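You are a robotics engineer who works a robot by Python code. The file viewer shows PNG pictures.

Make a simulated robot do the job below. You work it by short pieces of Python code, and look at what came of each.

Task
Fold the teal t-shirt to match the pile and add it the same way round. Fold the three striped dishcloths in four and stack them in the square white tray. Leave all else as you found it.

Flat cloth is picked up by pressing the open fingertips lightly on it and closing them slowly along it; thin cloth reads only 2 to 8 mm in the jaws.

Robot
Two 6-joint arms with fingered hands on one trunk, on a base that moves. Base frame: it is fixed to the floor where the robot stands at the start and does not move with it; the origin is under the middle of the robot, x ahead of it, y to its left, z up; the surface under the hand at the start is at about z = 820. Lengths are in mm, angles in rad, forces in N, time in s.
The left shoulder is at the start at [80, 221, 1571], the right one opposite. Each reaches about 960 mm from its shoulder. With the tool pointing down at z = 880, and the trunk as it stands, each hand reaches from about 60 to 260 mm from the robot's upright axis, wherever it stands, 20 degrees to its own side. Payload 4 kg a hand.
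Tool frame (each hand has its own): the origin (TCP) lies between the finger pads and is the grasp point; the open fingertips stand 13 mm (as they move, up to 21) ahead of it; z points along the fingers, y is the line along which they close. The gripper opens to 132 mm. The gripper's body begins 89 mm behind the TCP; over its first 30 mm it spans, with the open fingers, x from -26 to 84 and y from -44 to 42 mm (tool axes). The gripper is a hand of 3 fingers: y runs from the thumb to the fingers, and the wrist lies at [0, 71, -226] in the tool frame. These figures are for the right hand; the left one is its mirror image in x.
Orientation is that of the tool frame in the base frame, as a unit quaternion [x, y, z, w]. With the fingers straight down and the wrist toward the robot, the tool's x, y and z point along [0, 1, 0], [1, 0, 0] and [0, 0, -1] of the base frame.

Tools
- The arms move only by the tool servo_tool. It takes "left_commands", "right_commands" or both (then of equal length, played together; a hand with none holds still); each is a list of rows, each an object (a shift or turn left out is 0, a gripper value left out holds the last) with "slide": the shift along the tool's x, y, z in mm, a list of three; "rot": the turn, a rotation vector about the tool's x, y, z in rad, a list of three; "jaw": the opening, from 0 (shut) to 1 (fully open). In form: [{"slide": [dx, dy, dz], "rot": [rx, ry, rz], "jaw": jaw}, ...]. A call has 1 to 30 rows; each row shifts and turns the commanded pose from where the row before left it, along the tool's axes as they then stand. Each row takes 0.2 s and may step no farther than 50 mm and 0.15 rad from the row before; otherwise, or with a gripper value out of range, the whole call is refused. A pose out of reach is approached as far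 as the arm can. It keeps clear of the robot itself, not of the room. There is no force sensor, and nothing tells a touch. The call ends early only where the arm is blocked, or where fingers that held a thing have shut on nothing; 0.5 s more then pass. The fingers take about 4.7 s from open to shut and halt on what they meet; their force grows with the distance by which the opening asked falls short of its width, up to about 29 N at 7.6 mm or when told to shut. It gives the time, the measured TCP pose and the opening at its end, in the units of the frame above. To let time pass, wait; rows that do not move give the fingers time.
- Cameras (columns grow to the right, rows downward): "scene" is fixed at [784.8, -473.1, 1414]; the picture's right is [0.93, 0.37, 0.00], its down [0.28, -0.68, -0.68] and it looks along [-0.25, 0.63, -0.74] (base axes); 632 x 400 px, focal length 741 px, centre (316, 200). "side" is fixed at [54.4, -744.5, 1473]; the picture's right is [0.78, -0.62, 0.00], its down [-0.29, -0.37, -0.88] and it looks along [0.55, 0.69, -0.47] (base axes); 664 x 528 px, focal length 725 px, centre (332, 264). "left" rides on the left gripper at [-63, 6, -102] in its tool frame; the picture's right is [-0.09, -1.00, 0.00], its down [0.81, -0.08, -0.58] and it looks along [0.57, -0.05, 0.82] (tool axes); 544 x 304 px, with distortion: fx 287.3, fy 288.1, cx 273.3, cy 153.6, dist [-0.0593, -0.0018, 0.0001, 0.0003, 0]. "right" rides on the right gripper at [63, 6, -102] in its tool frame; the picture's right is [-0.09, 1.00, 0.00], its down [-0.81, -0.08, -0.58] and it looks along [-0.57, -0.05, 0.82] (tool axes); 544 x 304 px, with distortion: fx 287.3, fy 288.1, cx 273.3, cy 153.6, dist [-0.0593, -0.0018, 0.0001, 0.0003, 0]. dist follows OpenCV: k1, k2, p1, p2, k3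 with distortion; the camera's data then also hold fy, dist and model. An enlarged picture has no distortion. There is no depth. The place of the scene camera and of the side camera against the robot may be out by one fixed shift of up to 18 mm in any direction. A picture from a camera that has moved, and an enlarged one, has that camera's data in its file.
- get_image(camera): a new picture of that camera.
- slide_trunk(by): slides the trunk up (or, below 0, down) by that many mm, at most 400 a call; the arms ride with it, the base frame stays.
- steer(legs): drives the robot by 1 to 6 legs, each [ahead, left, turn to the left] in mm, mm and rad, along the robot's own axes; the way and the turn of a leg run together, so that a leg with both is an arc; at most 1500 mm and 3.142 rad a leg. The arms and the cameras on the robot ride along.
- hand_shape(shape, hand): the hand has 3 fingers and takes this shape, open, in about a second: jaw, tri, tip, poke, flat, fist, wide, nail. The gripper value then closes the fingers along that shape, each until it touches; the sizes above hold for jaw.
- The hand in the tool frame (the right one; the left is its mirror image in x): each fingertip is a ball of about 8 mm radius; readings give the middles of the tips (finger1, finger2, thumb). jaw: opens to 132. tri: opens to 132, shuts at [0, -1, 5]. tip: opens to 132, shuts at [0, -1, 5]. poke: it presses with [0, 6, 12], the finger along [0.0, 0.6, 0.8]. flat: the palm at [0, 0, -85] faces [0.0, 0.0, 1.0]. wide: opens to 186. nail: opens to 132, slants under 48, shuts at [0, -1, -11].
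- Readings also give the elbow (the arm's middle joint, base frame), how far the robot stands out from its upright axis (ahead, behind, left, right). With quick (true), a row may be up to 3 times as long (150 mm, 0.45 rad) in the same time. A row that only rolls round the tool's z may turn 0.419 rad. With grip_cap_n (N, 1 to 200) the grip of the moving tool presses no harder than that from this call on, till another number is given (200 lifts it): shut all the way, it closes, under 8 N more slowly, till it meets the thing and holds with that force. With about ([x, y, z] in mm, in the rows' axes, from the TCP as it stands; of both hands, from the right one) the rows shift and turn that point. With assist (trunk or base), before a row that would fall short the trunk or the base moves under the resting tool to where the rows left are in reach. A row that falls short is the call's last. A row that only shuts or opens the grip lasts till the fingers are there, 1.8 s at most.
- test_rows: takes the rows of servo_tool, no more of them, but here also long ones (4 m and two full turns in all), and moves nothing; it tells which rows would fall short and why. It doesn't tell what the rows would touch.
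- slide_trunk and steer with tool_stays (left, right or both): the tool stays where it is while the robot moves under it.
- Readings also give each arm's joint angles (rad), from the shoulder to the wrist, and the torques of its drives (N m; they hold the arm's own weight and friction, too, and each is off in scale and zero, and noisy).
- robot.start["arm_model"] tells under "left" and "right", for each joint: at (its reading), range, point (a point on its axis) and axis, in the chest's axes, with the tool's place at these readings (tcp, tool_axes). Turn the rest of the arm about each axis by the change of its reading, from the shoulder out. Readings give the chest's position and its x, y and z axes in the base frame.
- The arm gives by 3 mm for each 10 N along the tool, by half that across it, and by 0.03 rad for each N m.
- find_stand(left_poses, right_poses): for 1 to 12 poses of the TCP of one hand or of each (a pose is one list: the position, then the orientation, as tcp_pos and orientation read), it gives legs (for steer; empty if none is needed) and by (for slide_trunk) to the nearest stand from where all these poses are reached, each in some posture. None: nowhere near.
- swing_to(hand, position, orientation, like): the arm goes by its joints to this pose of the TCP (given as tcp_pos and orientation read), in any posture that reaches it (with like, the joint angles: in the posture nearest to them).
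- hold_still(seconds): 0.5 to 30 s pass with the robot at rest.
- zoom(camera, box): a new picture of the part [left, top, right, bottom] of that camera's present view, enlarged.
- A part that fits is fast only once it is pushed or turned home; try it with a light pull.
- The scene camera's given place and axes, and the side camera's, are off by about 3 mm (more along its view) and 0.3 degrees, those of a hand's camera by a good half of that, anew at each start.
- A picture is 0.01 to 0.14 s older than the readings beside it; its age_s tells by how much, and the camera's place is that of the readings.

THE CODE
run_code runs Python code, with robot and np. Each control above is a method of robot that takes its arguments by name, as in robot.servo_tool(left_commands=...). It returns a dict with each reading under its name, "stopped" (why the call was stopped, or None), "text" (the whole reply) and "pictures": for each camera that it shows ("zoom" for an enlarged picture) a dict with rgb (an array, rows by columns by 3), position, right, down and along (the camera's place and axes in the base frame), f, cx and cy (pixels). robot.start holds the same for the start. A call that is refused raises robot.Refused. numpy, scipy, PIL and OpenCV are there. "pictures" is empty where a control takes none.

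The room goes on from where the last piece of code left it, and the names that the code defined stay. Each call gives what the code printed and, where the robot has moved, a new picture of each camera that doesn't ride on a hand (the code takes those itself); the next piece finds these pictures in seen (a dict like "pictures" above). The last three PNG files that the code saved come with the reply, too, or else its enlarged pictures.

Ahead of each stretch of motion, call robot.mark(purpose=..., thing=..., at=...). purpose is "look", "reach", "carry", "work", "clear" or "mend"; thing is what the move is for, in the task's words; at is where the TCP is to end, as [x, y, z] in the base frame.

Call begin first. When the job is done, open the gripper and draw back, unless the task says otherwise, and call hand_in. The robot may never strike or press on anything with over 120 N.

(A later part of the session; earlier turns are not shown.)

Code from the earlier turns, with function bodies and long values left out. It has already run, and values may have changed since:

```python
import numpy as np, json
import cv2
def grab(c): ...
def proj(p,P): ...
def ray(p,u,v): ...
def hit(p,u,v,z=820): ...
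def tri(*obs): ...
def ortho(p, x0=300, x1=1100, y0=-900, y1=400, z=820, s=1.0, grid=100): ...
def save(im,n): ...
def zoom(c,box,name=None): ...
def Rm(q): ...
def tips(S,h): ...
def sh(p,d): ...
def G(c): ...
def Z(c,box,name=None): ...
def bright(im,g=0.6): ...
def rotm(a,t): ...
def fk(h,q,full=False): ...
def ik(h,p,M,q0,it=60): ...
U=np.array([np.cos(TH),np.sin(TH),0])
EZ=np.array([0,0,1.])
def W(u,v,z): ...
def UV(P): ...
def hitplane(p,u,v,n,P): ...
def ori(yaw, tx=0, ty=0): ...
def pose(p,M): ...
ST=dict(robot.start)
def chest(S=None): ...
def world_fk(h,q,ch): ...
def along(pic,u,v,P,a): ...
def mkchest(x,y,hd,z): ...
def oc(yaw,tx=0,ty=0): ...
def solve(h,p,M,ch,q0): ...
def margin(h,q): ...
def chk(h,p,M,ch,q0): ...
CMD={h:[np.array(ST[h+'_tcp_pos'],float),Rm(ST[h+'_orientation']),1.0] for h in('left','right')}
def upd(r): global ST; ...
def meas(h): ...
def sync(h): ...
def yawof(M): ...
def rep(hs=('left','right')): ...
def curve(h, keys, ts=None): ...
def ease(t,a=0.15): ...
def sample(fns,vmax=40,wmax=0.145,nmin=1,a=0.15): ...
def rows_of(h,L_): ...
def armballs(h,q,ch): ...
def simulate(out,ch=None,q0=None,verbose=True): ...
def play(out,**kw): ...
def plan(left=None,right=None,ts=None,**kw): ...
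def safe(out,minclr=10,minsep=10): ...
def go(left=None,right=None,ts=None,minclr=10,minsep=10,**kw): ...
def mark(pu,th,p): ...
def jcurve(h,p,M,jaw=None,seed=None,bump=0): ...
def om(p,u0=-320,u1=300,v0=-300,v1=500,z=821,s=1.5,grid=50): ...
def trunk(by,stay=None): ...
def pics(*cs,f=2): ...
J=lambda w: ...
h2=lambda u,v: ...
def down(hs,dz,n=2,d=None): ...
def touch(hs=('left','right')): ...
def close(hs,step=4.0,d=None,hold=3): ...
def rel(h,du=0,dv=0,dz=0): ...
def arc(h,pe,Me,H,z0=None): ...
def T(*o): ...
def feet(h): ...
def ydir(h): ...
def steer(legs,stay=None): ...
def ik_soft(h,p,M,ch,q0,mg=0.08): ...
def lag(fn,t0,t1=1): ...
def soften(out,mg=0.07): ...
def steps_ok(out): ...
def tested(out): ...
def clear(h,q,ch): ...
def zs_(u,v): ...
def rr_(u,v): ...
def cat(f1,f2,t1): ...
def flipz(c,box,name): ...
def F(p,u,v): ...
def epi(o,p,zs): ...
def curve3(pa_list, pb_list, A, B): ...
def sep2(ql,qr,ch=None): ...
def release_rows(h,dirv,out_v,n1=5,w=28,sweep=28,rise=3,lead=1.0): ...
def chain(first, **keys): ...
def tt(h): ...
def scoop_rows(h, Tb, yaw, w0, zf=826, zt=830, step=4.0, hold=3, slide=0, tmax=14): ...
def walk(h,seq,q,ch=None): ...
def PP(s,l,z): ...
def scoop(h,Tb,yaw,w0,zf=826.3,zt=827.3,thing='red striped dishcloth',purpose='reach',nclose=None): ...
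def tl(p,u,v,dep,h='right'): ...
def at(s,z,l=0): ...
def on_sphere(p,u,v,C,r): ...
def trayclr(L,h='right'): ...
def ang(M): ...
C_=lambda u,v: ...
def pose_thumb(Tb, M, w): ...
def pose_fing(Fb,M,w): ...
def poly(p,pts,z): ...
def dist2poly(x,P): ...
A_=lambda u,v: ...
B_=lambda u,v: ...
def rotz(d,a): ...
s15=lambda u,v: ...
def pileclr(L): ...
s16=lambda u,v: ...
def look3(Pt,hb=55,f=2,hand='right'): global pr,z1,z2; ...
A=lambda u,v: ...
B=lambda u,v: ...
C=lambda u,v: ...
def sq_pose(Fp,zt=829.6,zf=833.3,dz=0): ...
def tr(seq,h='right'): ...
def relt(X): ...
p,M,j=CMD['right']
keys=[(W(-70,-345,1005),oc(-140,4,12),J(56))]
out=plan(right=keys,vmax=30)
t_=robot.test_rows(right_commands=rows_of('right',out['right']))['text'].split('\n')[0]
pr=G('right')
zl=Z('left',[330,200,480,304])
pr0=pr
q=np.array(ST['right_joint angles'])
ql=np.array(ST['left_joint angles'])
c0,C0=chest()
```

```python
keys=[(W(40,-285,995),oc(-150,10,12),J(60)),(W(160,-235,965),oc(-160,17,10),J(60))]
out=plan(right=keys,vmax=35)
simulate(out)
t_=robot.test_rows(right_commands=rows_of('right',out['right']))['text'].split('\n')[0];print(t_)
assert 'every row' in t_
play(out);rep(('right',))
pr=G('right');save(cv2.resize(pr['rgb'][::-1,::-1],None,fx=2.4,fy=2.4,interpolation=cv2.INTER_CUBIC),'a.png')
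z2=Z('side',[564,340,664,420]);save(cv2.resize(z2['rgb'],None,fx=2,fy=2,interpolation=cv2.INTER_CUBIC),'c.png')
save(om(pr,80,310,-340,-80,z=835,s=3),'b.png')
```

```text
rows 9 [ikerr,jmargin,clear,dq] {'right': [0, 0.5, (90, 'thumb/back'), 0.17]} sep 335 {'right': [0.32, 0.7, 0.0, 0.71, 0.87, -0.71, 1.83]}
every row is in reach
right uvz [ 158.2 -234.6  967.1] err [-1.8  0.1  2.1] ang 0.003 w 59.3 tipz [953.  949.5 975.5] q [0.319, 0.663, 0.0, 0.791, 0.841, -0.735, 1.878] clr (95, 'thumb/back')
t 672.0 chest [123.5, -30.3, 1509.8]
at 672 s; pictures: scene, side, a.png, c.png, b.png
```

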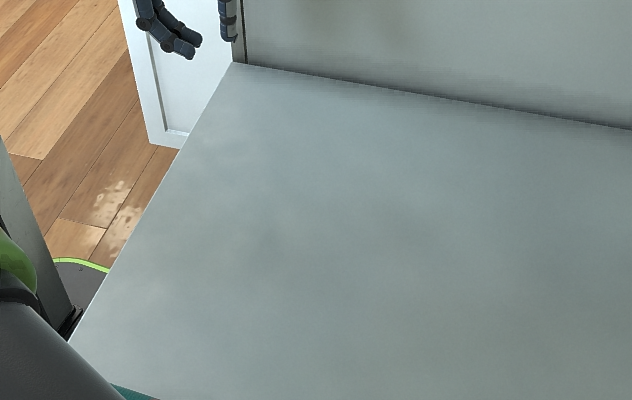

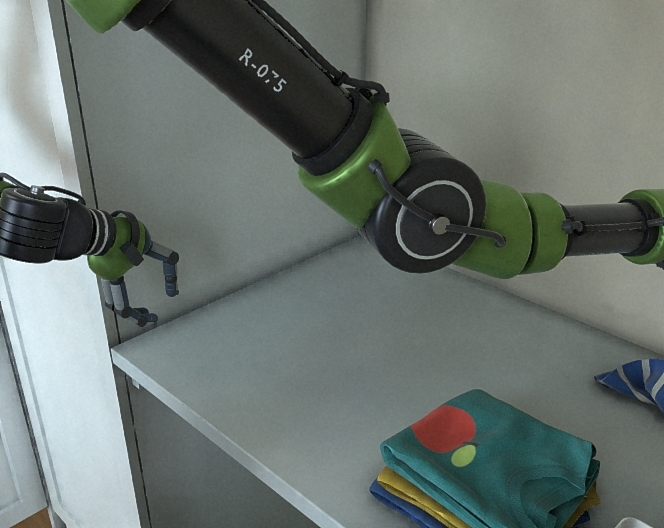

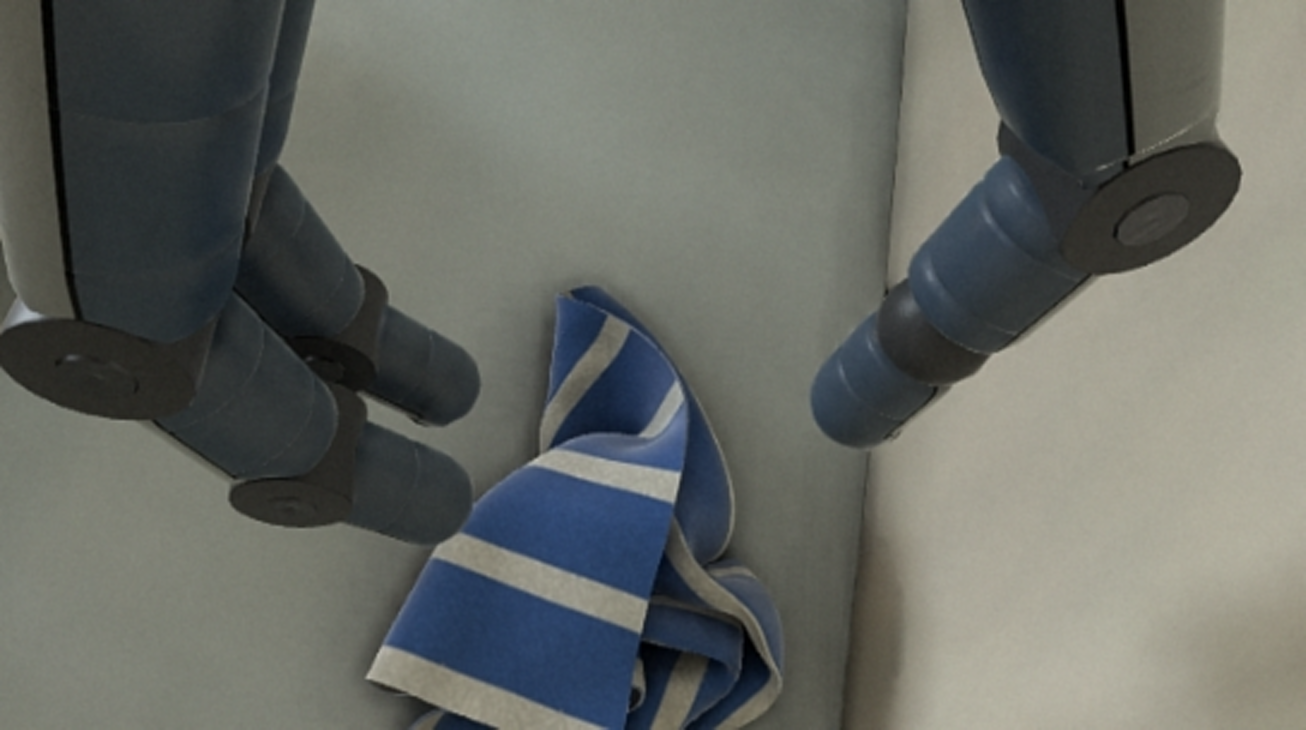

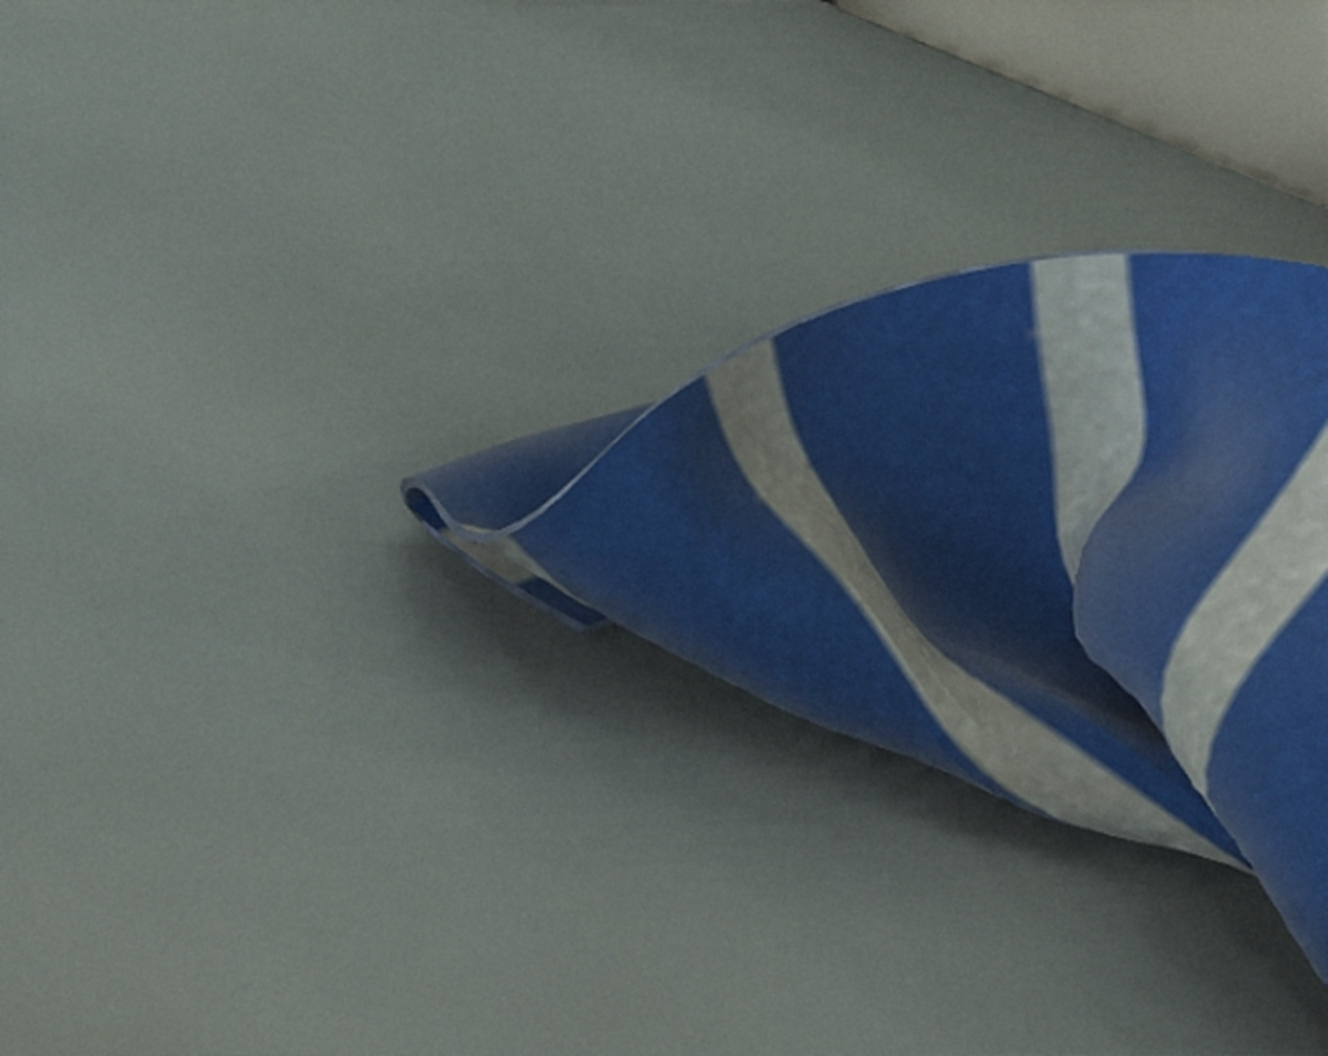

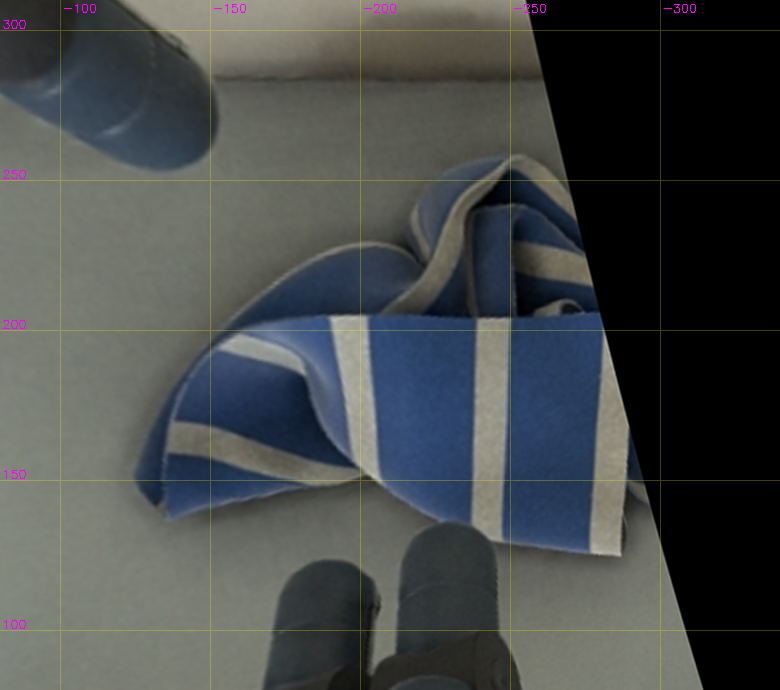

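```python
A0=lambda u,v:(pr0,543-((u+.5)/2.4-.5),303-((v+.5)/2.4-.5))
print('band5',T(A(608,316),C(706,375),A0(1277,472)),T(A(630,328),C(772,338)))
print('band4',T(A(678,380),C(1030,262)),T(A(685,397),C(1128,255)))
print('tip',T(A(585,287),C(410,485)))
print('under corner',UV(hit(*C(580,628),822)))
print('near white corner',[UV(hit(*A(366,679),z)).tolist() for z in(825,835,845,855)],T(A(366,679),A0(1100,718)))
print('band2 near',T(A(436,545),A0(1130,625)),'band3 near',T(A(530,462),A0(1205,580)))
for px in[(681,472),(675,503),(648,600),(641,633),(625,729)]: print(px,[UV(hit(*A(*px),z)).round().tolist() for z in(845,855,865,875)])
za=Z('right',[200,0,420,150]);save(cv2.resize(za['rgb'][::-1,::-1],None,fx=2.4,fy=2.4,interpolation=cv2.INTER_CUBIC),'a.png')
```

```text
band5 (array([ 157.5, -149.4,  857.6]), [1.2, 1.1, 0.3]) (array([ 166.6, -152.3,  859.5]), [1.0, 1.0])
band4 (array([ 186.9, -170.5,  868.4]), [1.0, 1.0]) (array([ 189.5, -178.9,  872.7]), [0.4, 0.4])
tip (array([ 147. , -124.9,  834.9]), [1.9, 1.9])
under corner [ 154.9 -142.2  822. ]
near white corner [[124.6, -287.0, 825.0], [125.1, -287.1, 835.0], [125.6, -287.2, 845.0], [126.2, -287.3, 855.0]] (array([ 125.8, -287.8,  842.4]), [0.7, 0.7])
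band2 near (array([ 129.8, -243.4,  834.9]), [0.1, 0.1]) band3 near (array([ 149.2, -208.9,  843.3]), [0.1, 0.1])
(681, 472) [[202.0, -194.0, 845.0], [199.0, -198.0, 855.0], [196.0, -202.0, 865.0], [194.0, -206.0, 875.0]]
(675, 503) [[202.0, -206.0, 845.0], [200.0, -209.0, 855.0], [197.0, -213.0, 865.0], [194.0, -217.0, 875.0]]
(648, 600) [[201.0, -241.0, 845.0], [198.0, -243.0, 855.0], [196.0, -245.0, 865.0], [193.0, -247.0, 875.0]]
(641, 633) [[202.0, -252.0, 845.0], [199.0, -253.0, 855.0], [196.0, -255.0, 865.0], [193.0, -256.0, 875.0]]
(625, 729) [[204.0, -280.0, 845.0], [201.0, -280.0, 855.0], [198.0, -281.0, 865.0], [195.0, -281.0, 875.0]]
at 672 s; pictures: a.png
```

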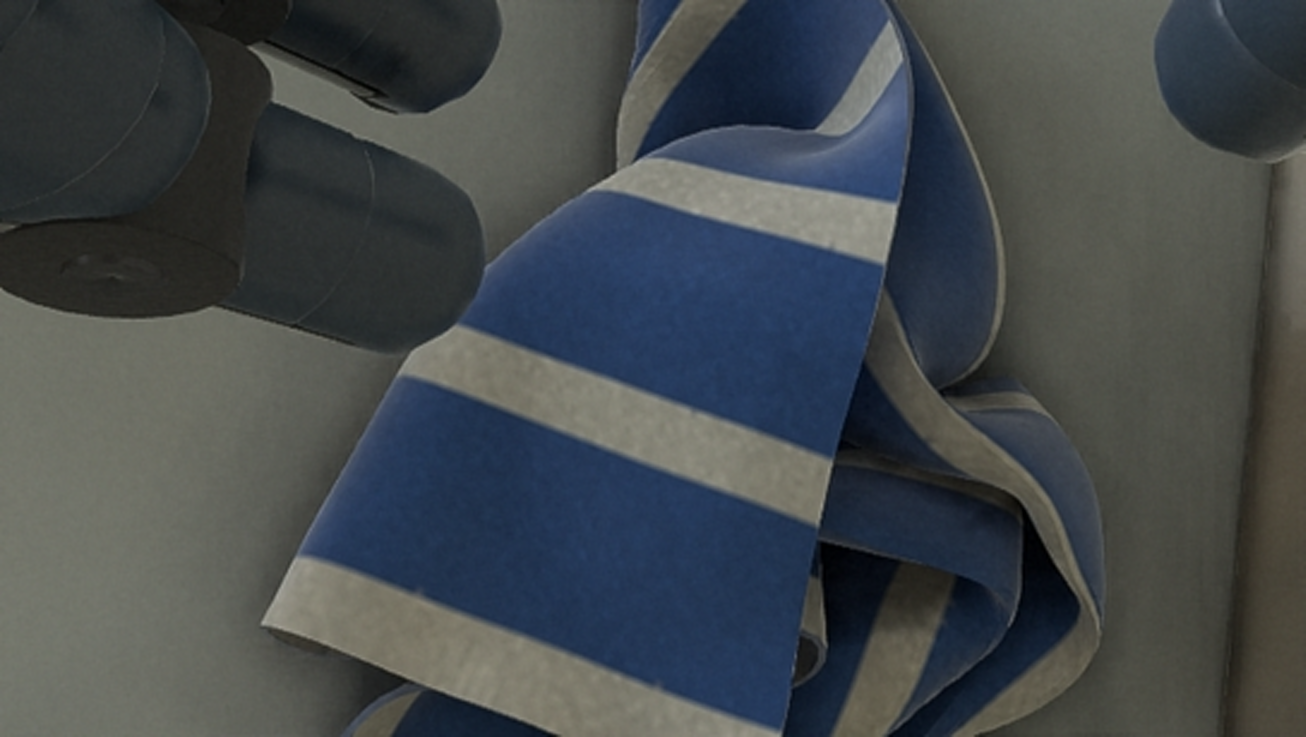

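```python
za=Z('right',[230,90,350,200]);save(cv2.resize(za['rgb'][::-1,::-1],None,fx=2.4,fy=2.4,interpolation=cv2.INTER_CUBIC),'a.png')
print('b5 left side',curve3([(600,335),(585,353),(565,378),(548,403),(541,425)],[(706,375),(725,435),(760,495),(830,575),(890,655),(950,750),(1020,805)],A,C))
print('b5 right side',curve3([(620,350),(600,375),(580,400),(560,425),(549,445)],[(772,338),(790,420),(830,505),(880,590),(930,650),(1030,715),(1130,780),(1250,868)],A,C))
print('b4',curve3([(668,395),(655,415),(642,433)],[(1030,262),(1040,380),(1055,500),(1075,580)],A,C))
print('back fold',T(A(620,303),C(560,430)),T(A(645,328),C(650,405)))
print('hump',curve3([(600,432),(570,440),(550,448)],[(1110,510),(1080,560),(1075,630),(1110,680),(1160,725)],A,C))
for px in[(700,410),(725,460),(734,510)]: print(px,[UV(hit(*A(*px),z)).round().tolist() for z in(830,840,850)])
```

```text
b5 left side [([158.0, -155.0, 849.0], 0.0), ([155.0, -162.0, 846.0], 0.0), ([151.0, -173.0, 841.0], 0.0), ([149.0, -182.0, 836.0], 0.2), ([149.0, -189.0, 830.0], 0.0)]
b5 right side [([167.0, -157.0, 848.0], 0.0), ([163.0, -166.0, 841.0], 0.2), ([160.0, -177.0, 836.0], 0.0), ([155.0, -189.0, 836.0], 0.0), ([154.0, -198.0, 836.0], 0.2)]
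b4 [([187.0, -173.0, 858.0], 0.0), ([187.0, -176.0, 846.0], 0.0), ([186.0, -181.0, 837.0], 0.0)]
back fold (array([ 161.8, -132.6,  840.9]), [0.4, 0.4]) (array([ 175. , -137.6,  839.3]), [0.3, 0.3])
hump [([170.0, -188.0, 841.0], 0.0), ([160.0, -196.0, 842.0], 0.0), ([154.0, -202.0, 844.0], 0.0)]
(700, 410) [[208.0, -159.0, 830.0], [205.0, -164.0, 840.0], [202.0, -170.0, 850.0]]
(725, 460) [[223.0, -176.0, 830.0], [219.0, -181.0, 840.0], [216.0, -186.0, 850.0]]
(734, 510) [[231.0, -195.0, 830.0], [227.0, -199.0, 840.0], [223.0, -203.0, 850.0]]
at 672 s; pictures: a.png
```

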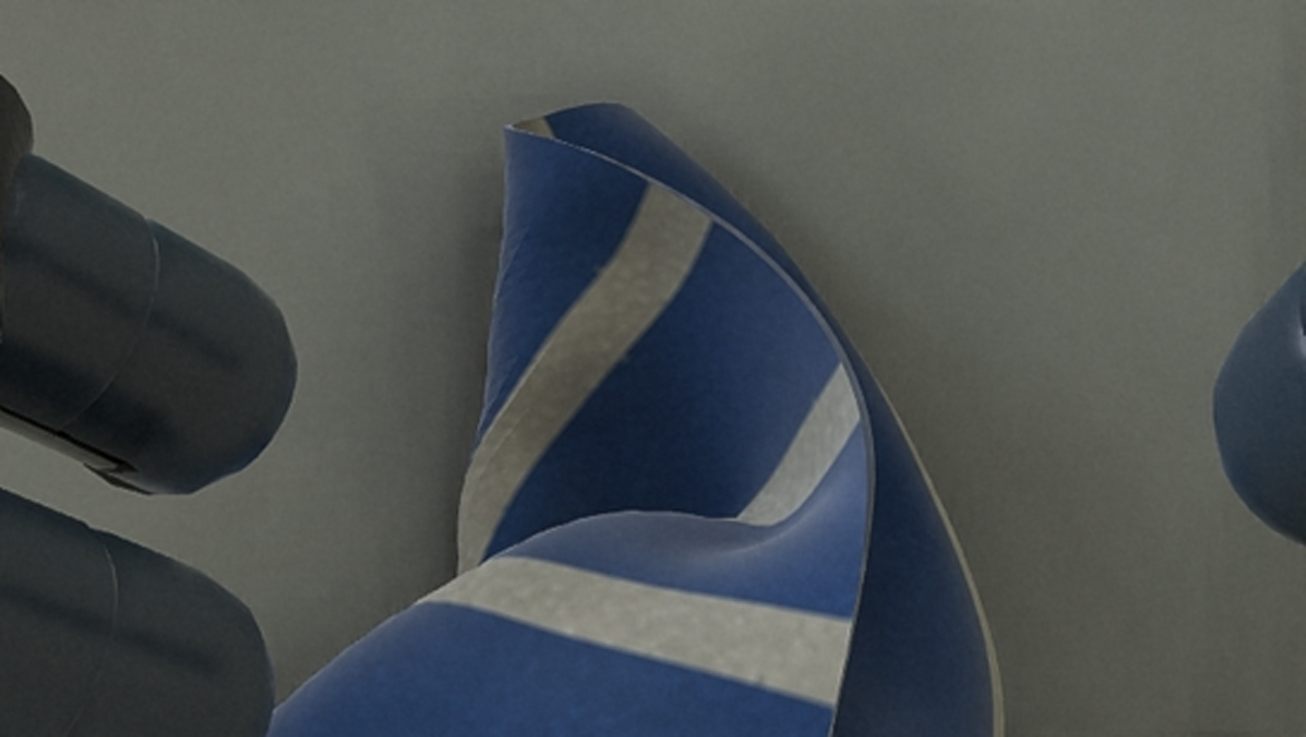

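```python
q=np.array(ST['right_joint angles']);ql=np.array(ST['left_joint angles']);c0,C0=chest()
for dz in(-60,-90,-110):
    ch=(c0+EZ*dz,C0)
    for a in[(-136,10,12),(-136,14,16),(-142,14,12)]:
        qq,e=solve('right',W(178,-160,856),oc(*a),ch,q);print(dz,a,qq.round(2),round(e),clear('right',qq,ch))
    qq,e=solve('left',*CMD['left'][:2],ch,ql);print('   left',qq.round(2),round(e))
```

```text
-60 (-136, 10, 12) [ 0.22  0.97  0.    0.09  1.08 -0.74  1.26] 24 (93, 'thumb/back')
-60 (-136, 14, 16) [ 0.23  0.84  0.    0.3   1.13 -0.75  1.23] 10 (90, 'thumb/back')
-60 (-142, 14, 12) [ 0.23  0.99  0.    0.03  1.27 -0.65  1.15] 11 (80, 'thumb/back')
   left [-1.11 -0.76  0.    2.35 -1.11 -1.3  -1.72] 0
-90 (-136, 10, 12) [ 0.22  0.95  0.    0.21  1.02 -0.81  1.36] 2 (79, 'thumb/back')
-90 (-136, 14, 16) [ 0.23  0.78  0.    0.51  1.02 -0.84  1.4 ] 0 (83, 'thumb/back')
-90 (-142, 14, 12) [ 0.23  0.8   0.    0.47  1.   -0.79  1.52] 0 (77, 'thumb/back')
   left [-1.11 -0.77  0.    2.44 -1.09 -1.33 -1.79] 0
-110 (-136, 10, 12) [ 0.23  0.84  0.    0.49  0.89 -0.91  1.55] 0 (78, 'thumb/back')
-110 (-136, 14, 16) [ 0.23  0.73  0.    0.66  0.95 -0.89  1.51] 0 (82, 'thumb/back')
-110 (-142, 14, 12) [ 0.23  0.75  0.    0.63  0.92 -0.86  1.64] 0 (77, 'thumb/back')
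   left [-1.11 -0.77  0.    2.49 -1.08 -1.36 -1.85] 0
at 672 s; pictures: none, as the robot has not moved
```

```python
M=oc(-137,12,15);w=36
Pg=W(180,-158,857)   # pinch point; the fingers start closer to the wall than the thumb
P=pose_fing((167,-174,848),M,w);print(UV(P),[UV(P+M@np.array(c)).tolist() for c in ([12,w/2+8,5],[-12,w/2+8,5],[0,-w/2-9,4.5])])
mark('reach','blue striped dishcloth',P)
out=plan(right=[(P+EZ*(105+38)-U*6,M,J(w))],vmax=30)
simulate(out)
t_=robot.test_rows(right_commands=rows_of('right',out['right']))['text'].split('\n')[0];print(t_)
assert 'every row' in t_
play(out);trunk(-105,'left');rep()
pr=G('right');save(cv2.resize(pr['rgb'][::-1,::-1],None,fx=2.4,fy=2.4,interpolation=cv2.INTER_CUBIC),'a.png')
z2=Z('side',[564,330,664,410]);save(cv2.resize(z2['rgb'],None,fx=2,fy=2,interpolation=cv2.INTER_CUBIC),'c.png')
```

```text
[ 184.  -156.4  858.1] [[174.4, -182.9, 851.0], [159.6, -165.1, 845.0], [204.8, -138.6, 859.5]]
rows 4 [ikerr,jmargin,clear,dq] {'right': [0, 0.71, (80, 'thumb/back'), 0.08]} sep 349 {'right': [0.22, 0.71, 0.0, 0.83, 0.81, -0.98, 1.7]}
every row is in reach
left uvz [-273.3  353.1  945.4] err [-1.2 -0.2  1.2] ang 0.0 w 32.1 tipz [931.2 929.9 952. ] q [-1.148, -0.778, 0.0, 2.484, -1.098, -1.389, -1.808] clr (35, 'cam/left')
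right uvz [ 176.2 -155.6  898.2] err [-1.8  0.5  2.1] ang 0.005 w 36.2 tipz [891.4 884.7 899.8] q [0.22, 0.677, 0.0, 0.888, 0.801, -1.002, 1.724] clr (86, 'thumb/back')
t 675.8 chest [123.3, -30.0, 1405.7]
at 676 s; pictures: scene, side, a.png, c.png
```

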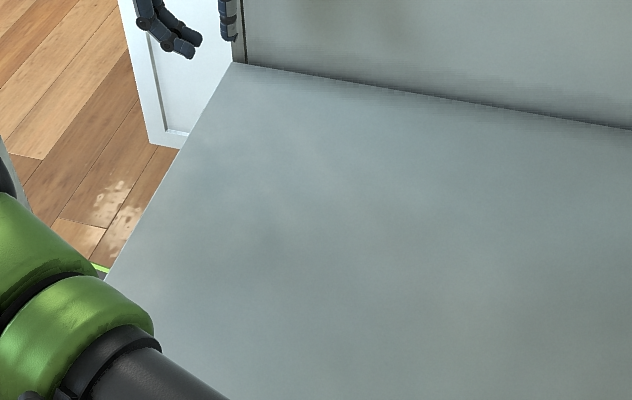

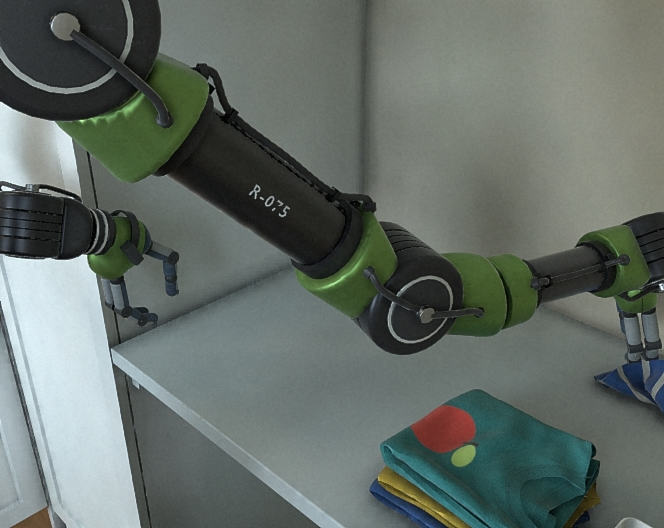

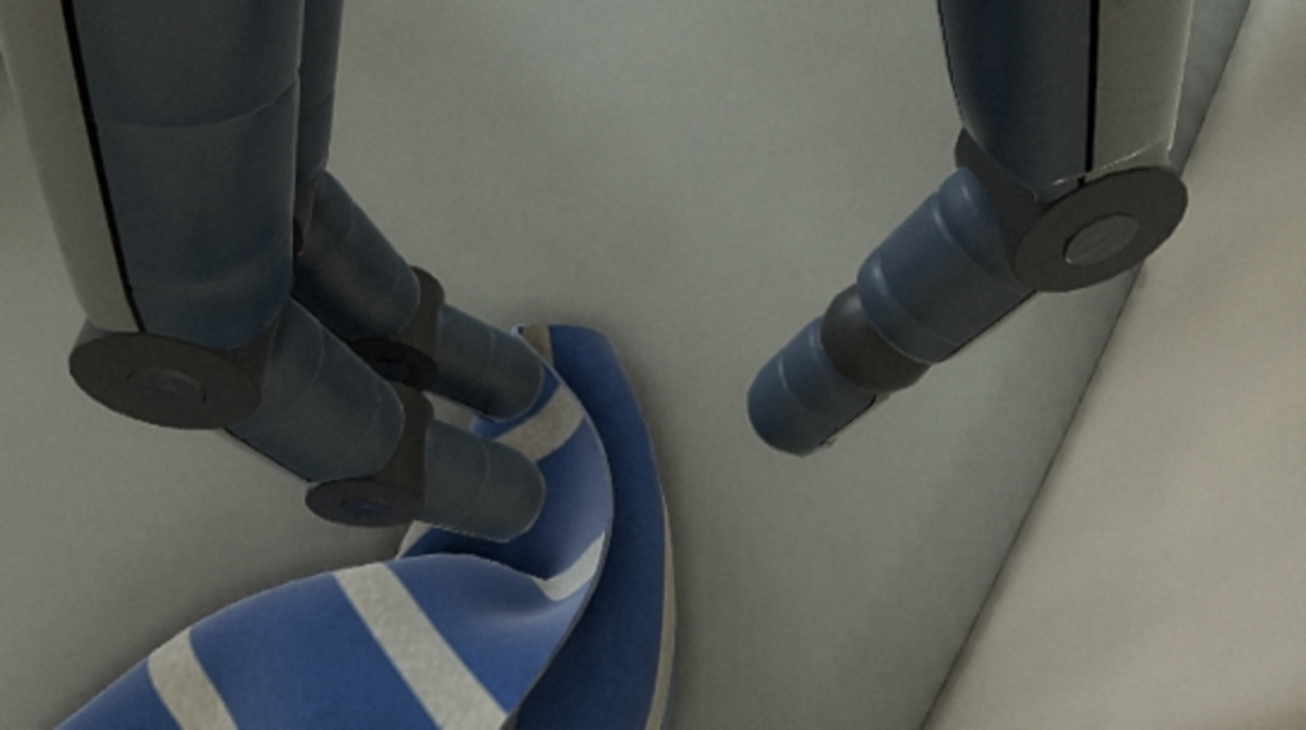

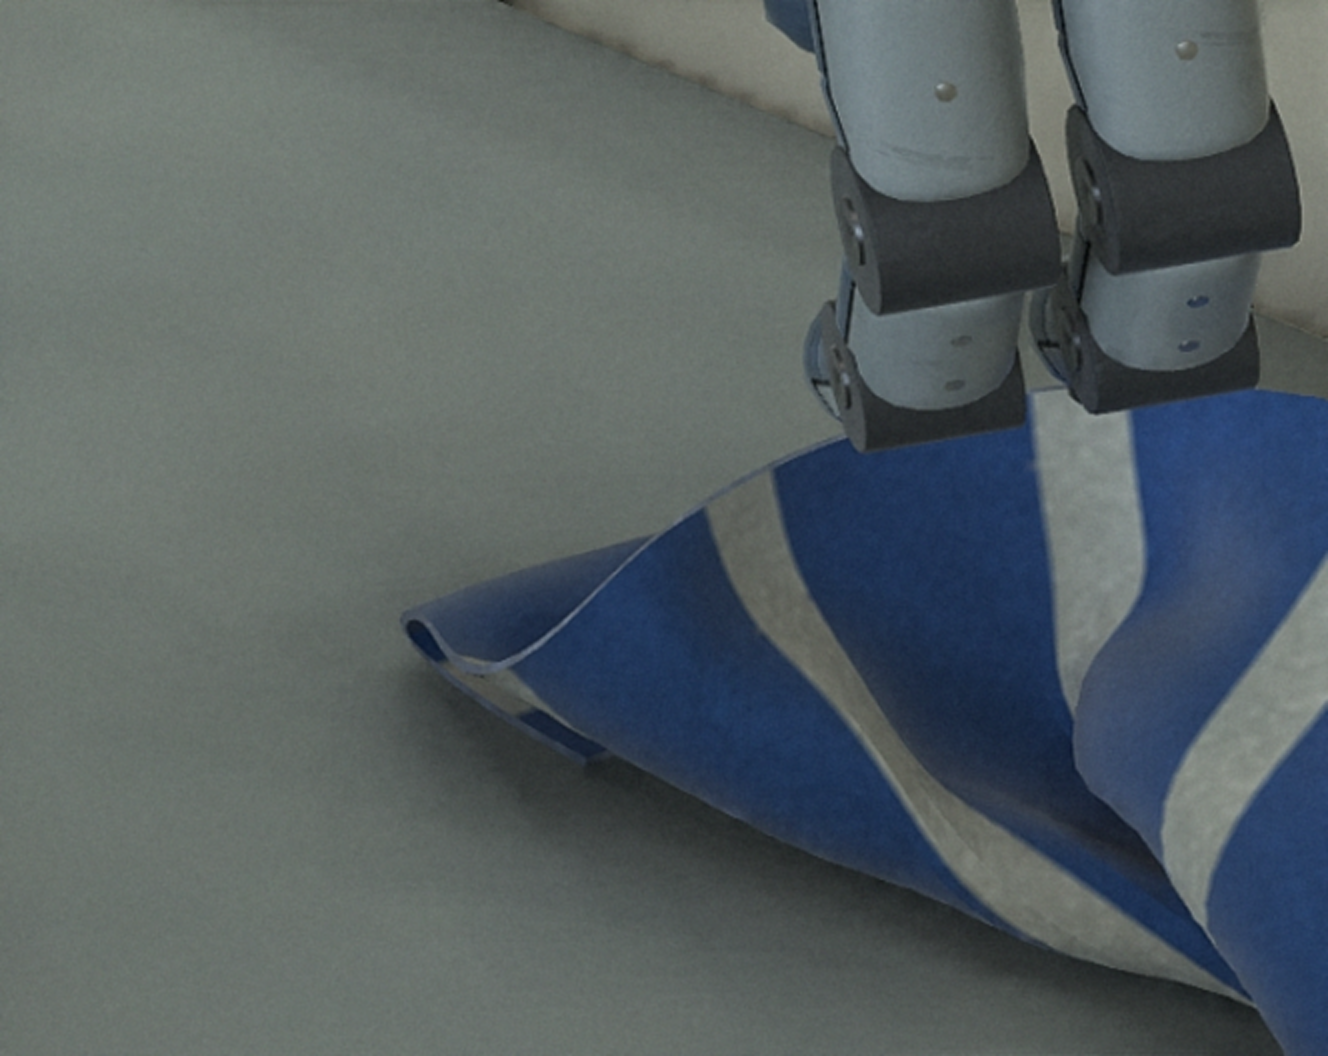

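```python
Pf=W(179.5,-161,853.5)
out=plan(right=[(P,M,J(w))],vmax=14)
for i,w_ in enumerate((30,24,18,13,0,0,0,0)):
    s=min(1,(i+1)/5);out['right'].append((P+(Pf-P)*s,M,J(w_)))
play(out);rep(('right',))
out=plan(right=[(rel('right',-6,0,40),M,0)],vmax=14);play(out);rep(('right',))
pr=G('right');save(cv2.resize(pr['rgb'][::-1,::-1],None,fx=2.4,fy=2.4,interpolation=cv2.INTER_CUBIC),'a.png')
z2=Z('side',[564,330,664,410]);save(cv2.resize(z2['rgb'],None,fx=2,fy=2,interpolation=cv2.INTER_CUBIC),'c.png')
```

```text
right uvz [ 179.  -160.4  855.8] err [-0.6  0.5  2.3] ang 0.005 w 0.0 tipz [851.  845.9 852.2] q [0.225, 0.74, 0.0, 0.649, 0.899, -0.888, 1.555] clr (83, 'thumb/back')
t 678.9 chest [123.5, -30.0, 1405.7]
right uvz [ 172.4 -160.2  895.9] err [-1.2  0.7  2.4] ang 0.006 w 0.0 tipz [892.3 888.  893.5] q [0.229, 0.668, 0.0, 0.897, 0.805, -1.007, 1.716] clr (90, 'thumb/back')
t 680.3 chest [123.4, -30.0, 1405.7]
at 681 s; pictures: scene, side, a.png, c.png
```

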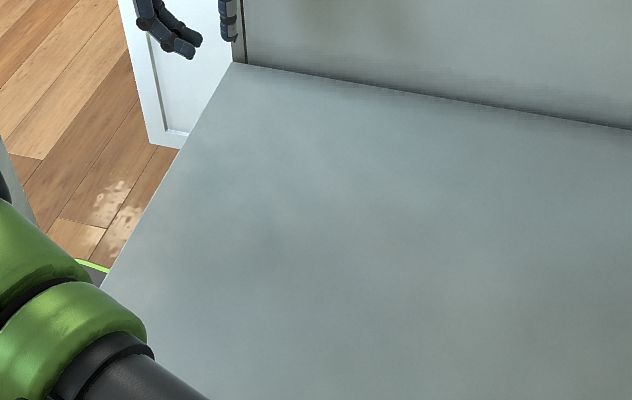

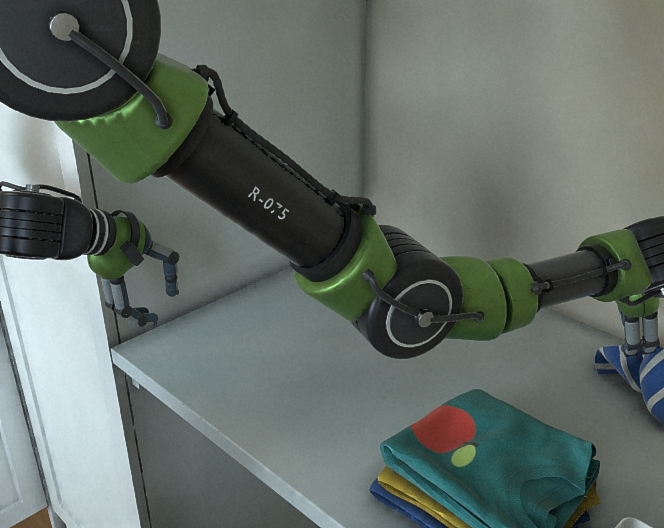

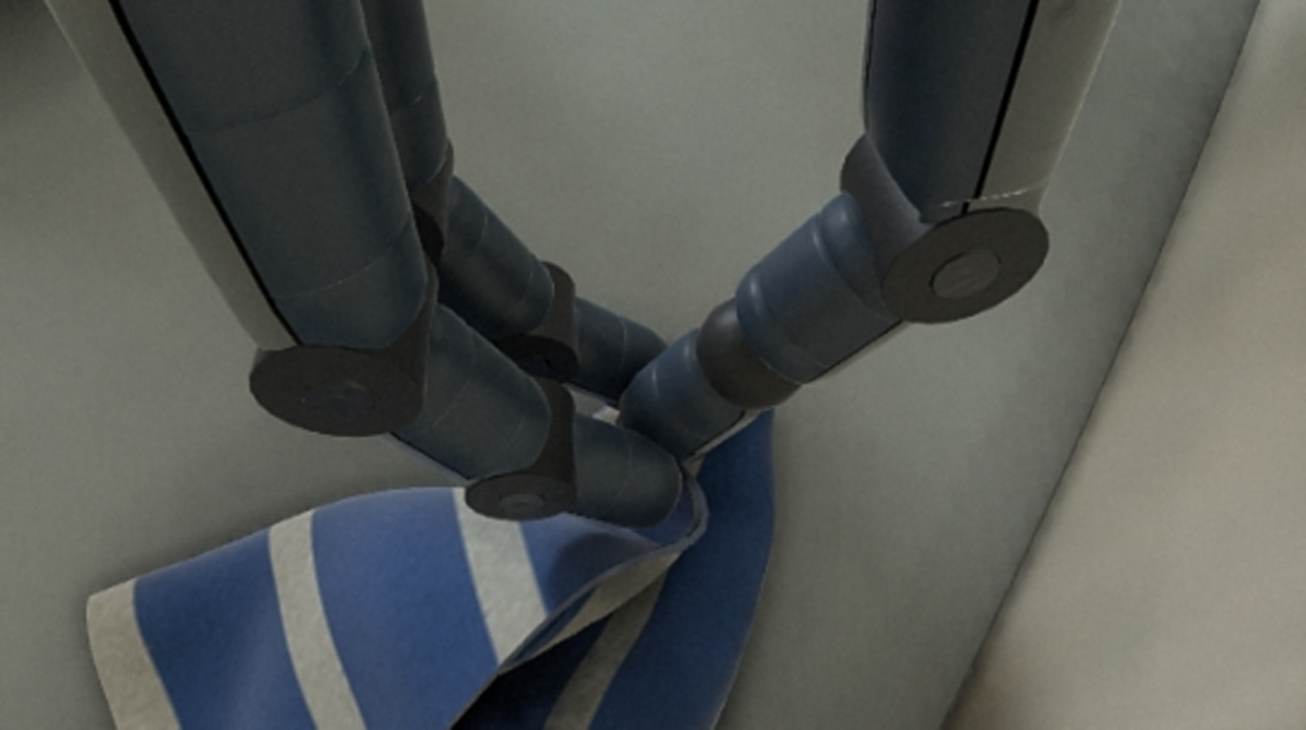

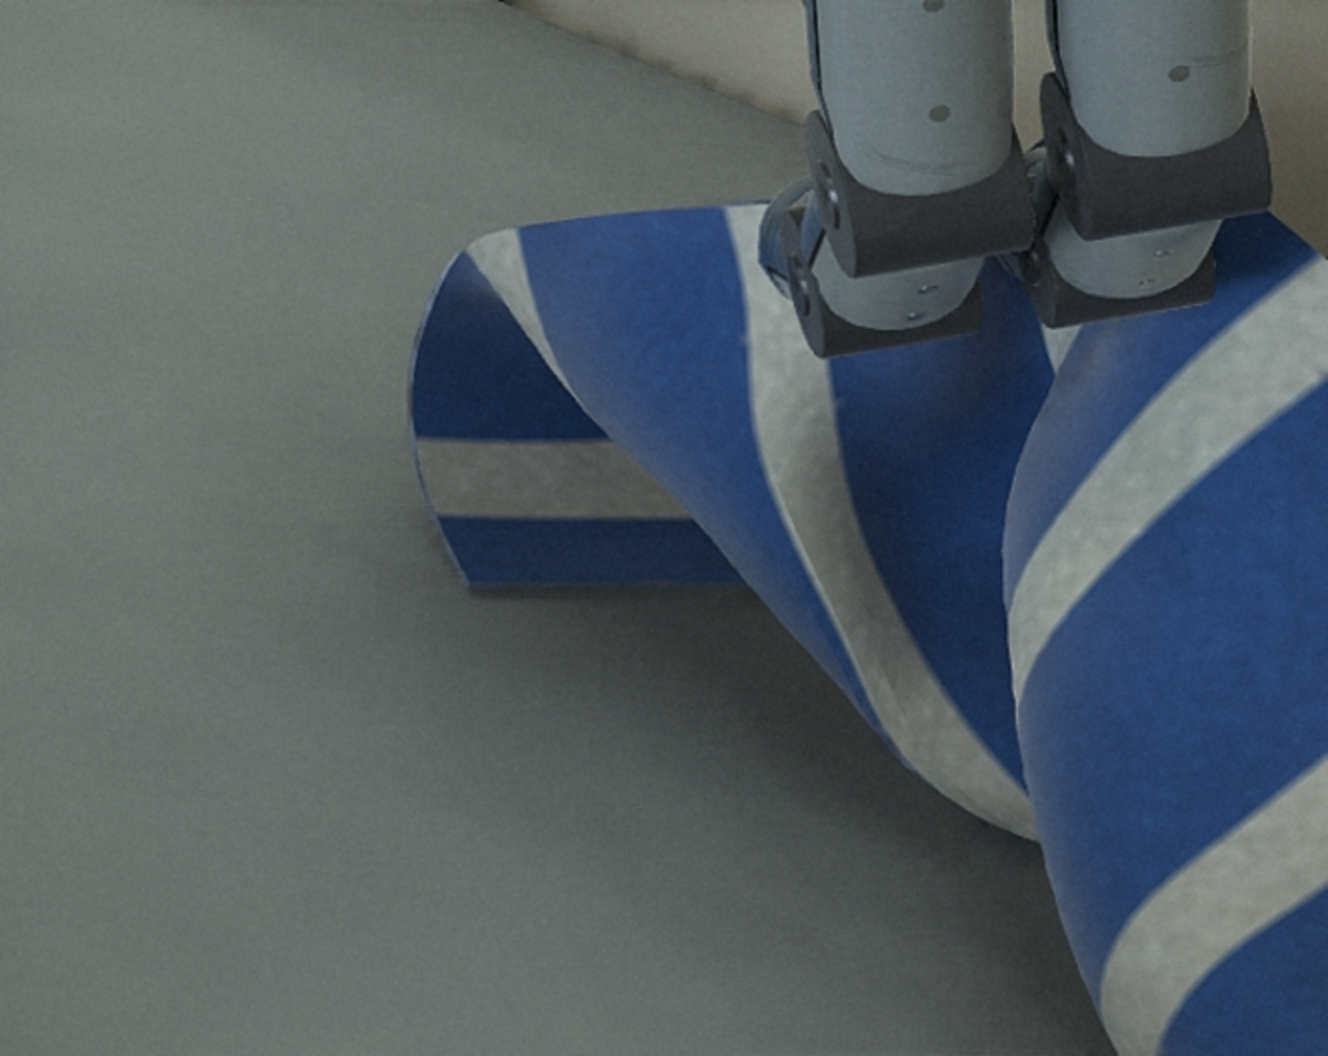

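```python
mark('carry','blue striped dishcloth',W(60,30,1120))
out=plan(right=[(W(145,-100,955),oc(-145,12,10),0),(W(65,30,1015),oc(-160,8,0),0)],vmax=25)
simulate(out)
t_=robot.test_rows(right_commands=rows_of('right',out['right']))['text'].split('\n')[0];print(t_)
assert 'every row' in t_
play(out);trunk(105,'left');rep()
look3(CMD['right'][0]-EZ*130,hb=135)
```

```text
rows 13 [ikerr,jmargin,clear,dq] {'right': [0, 0.19, (86, 'thumb/back'), 0.12]} sep 228 {'right': [-0.09, 0.41, 0.0, 1.73, 0.29, -1.35, 2.81]}
every row is in reach
left uvz [-272.9  353.8  943.9] err [-0.9  0.5 -0.3] ang 0.002 w 32.1 tipz [929.7 928.4 950.5] q [-1.143, -0.74, 0.0, 2.161, -1.161, -1.262, -1.546] clr (34, 'cam/left')
right uvz [  64.    31.8 1121.8] err [-1.3  1.7  1.8] ang 0.003 w 0.0 tipz [1115.1 1116.8 1118.9] q [-0.089, 0.401, 0.0, 1.754, 0.29, -1.363, 2.813] clr (179, 'thumb/back')
t 686.5 chest [123.0, -29.4, 1509.5]
at 687 s; pictures: scene, side, a.png, b.png, c.png
```

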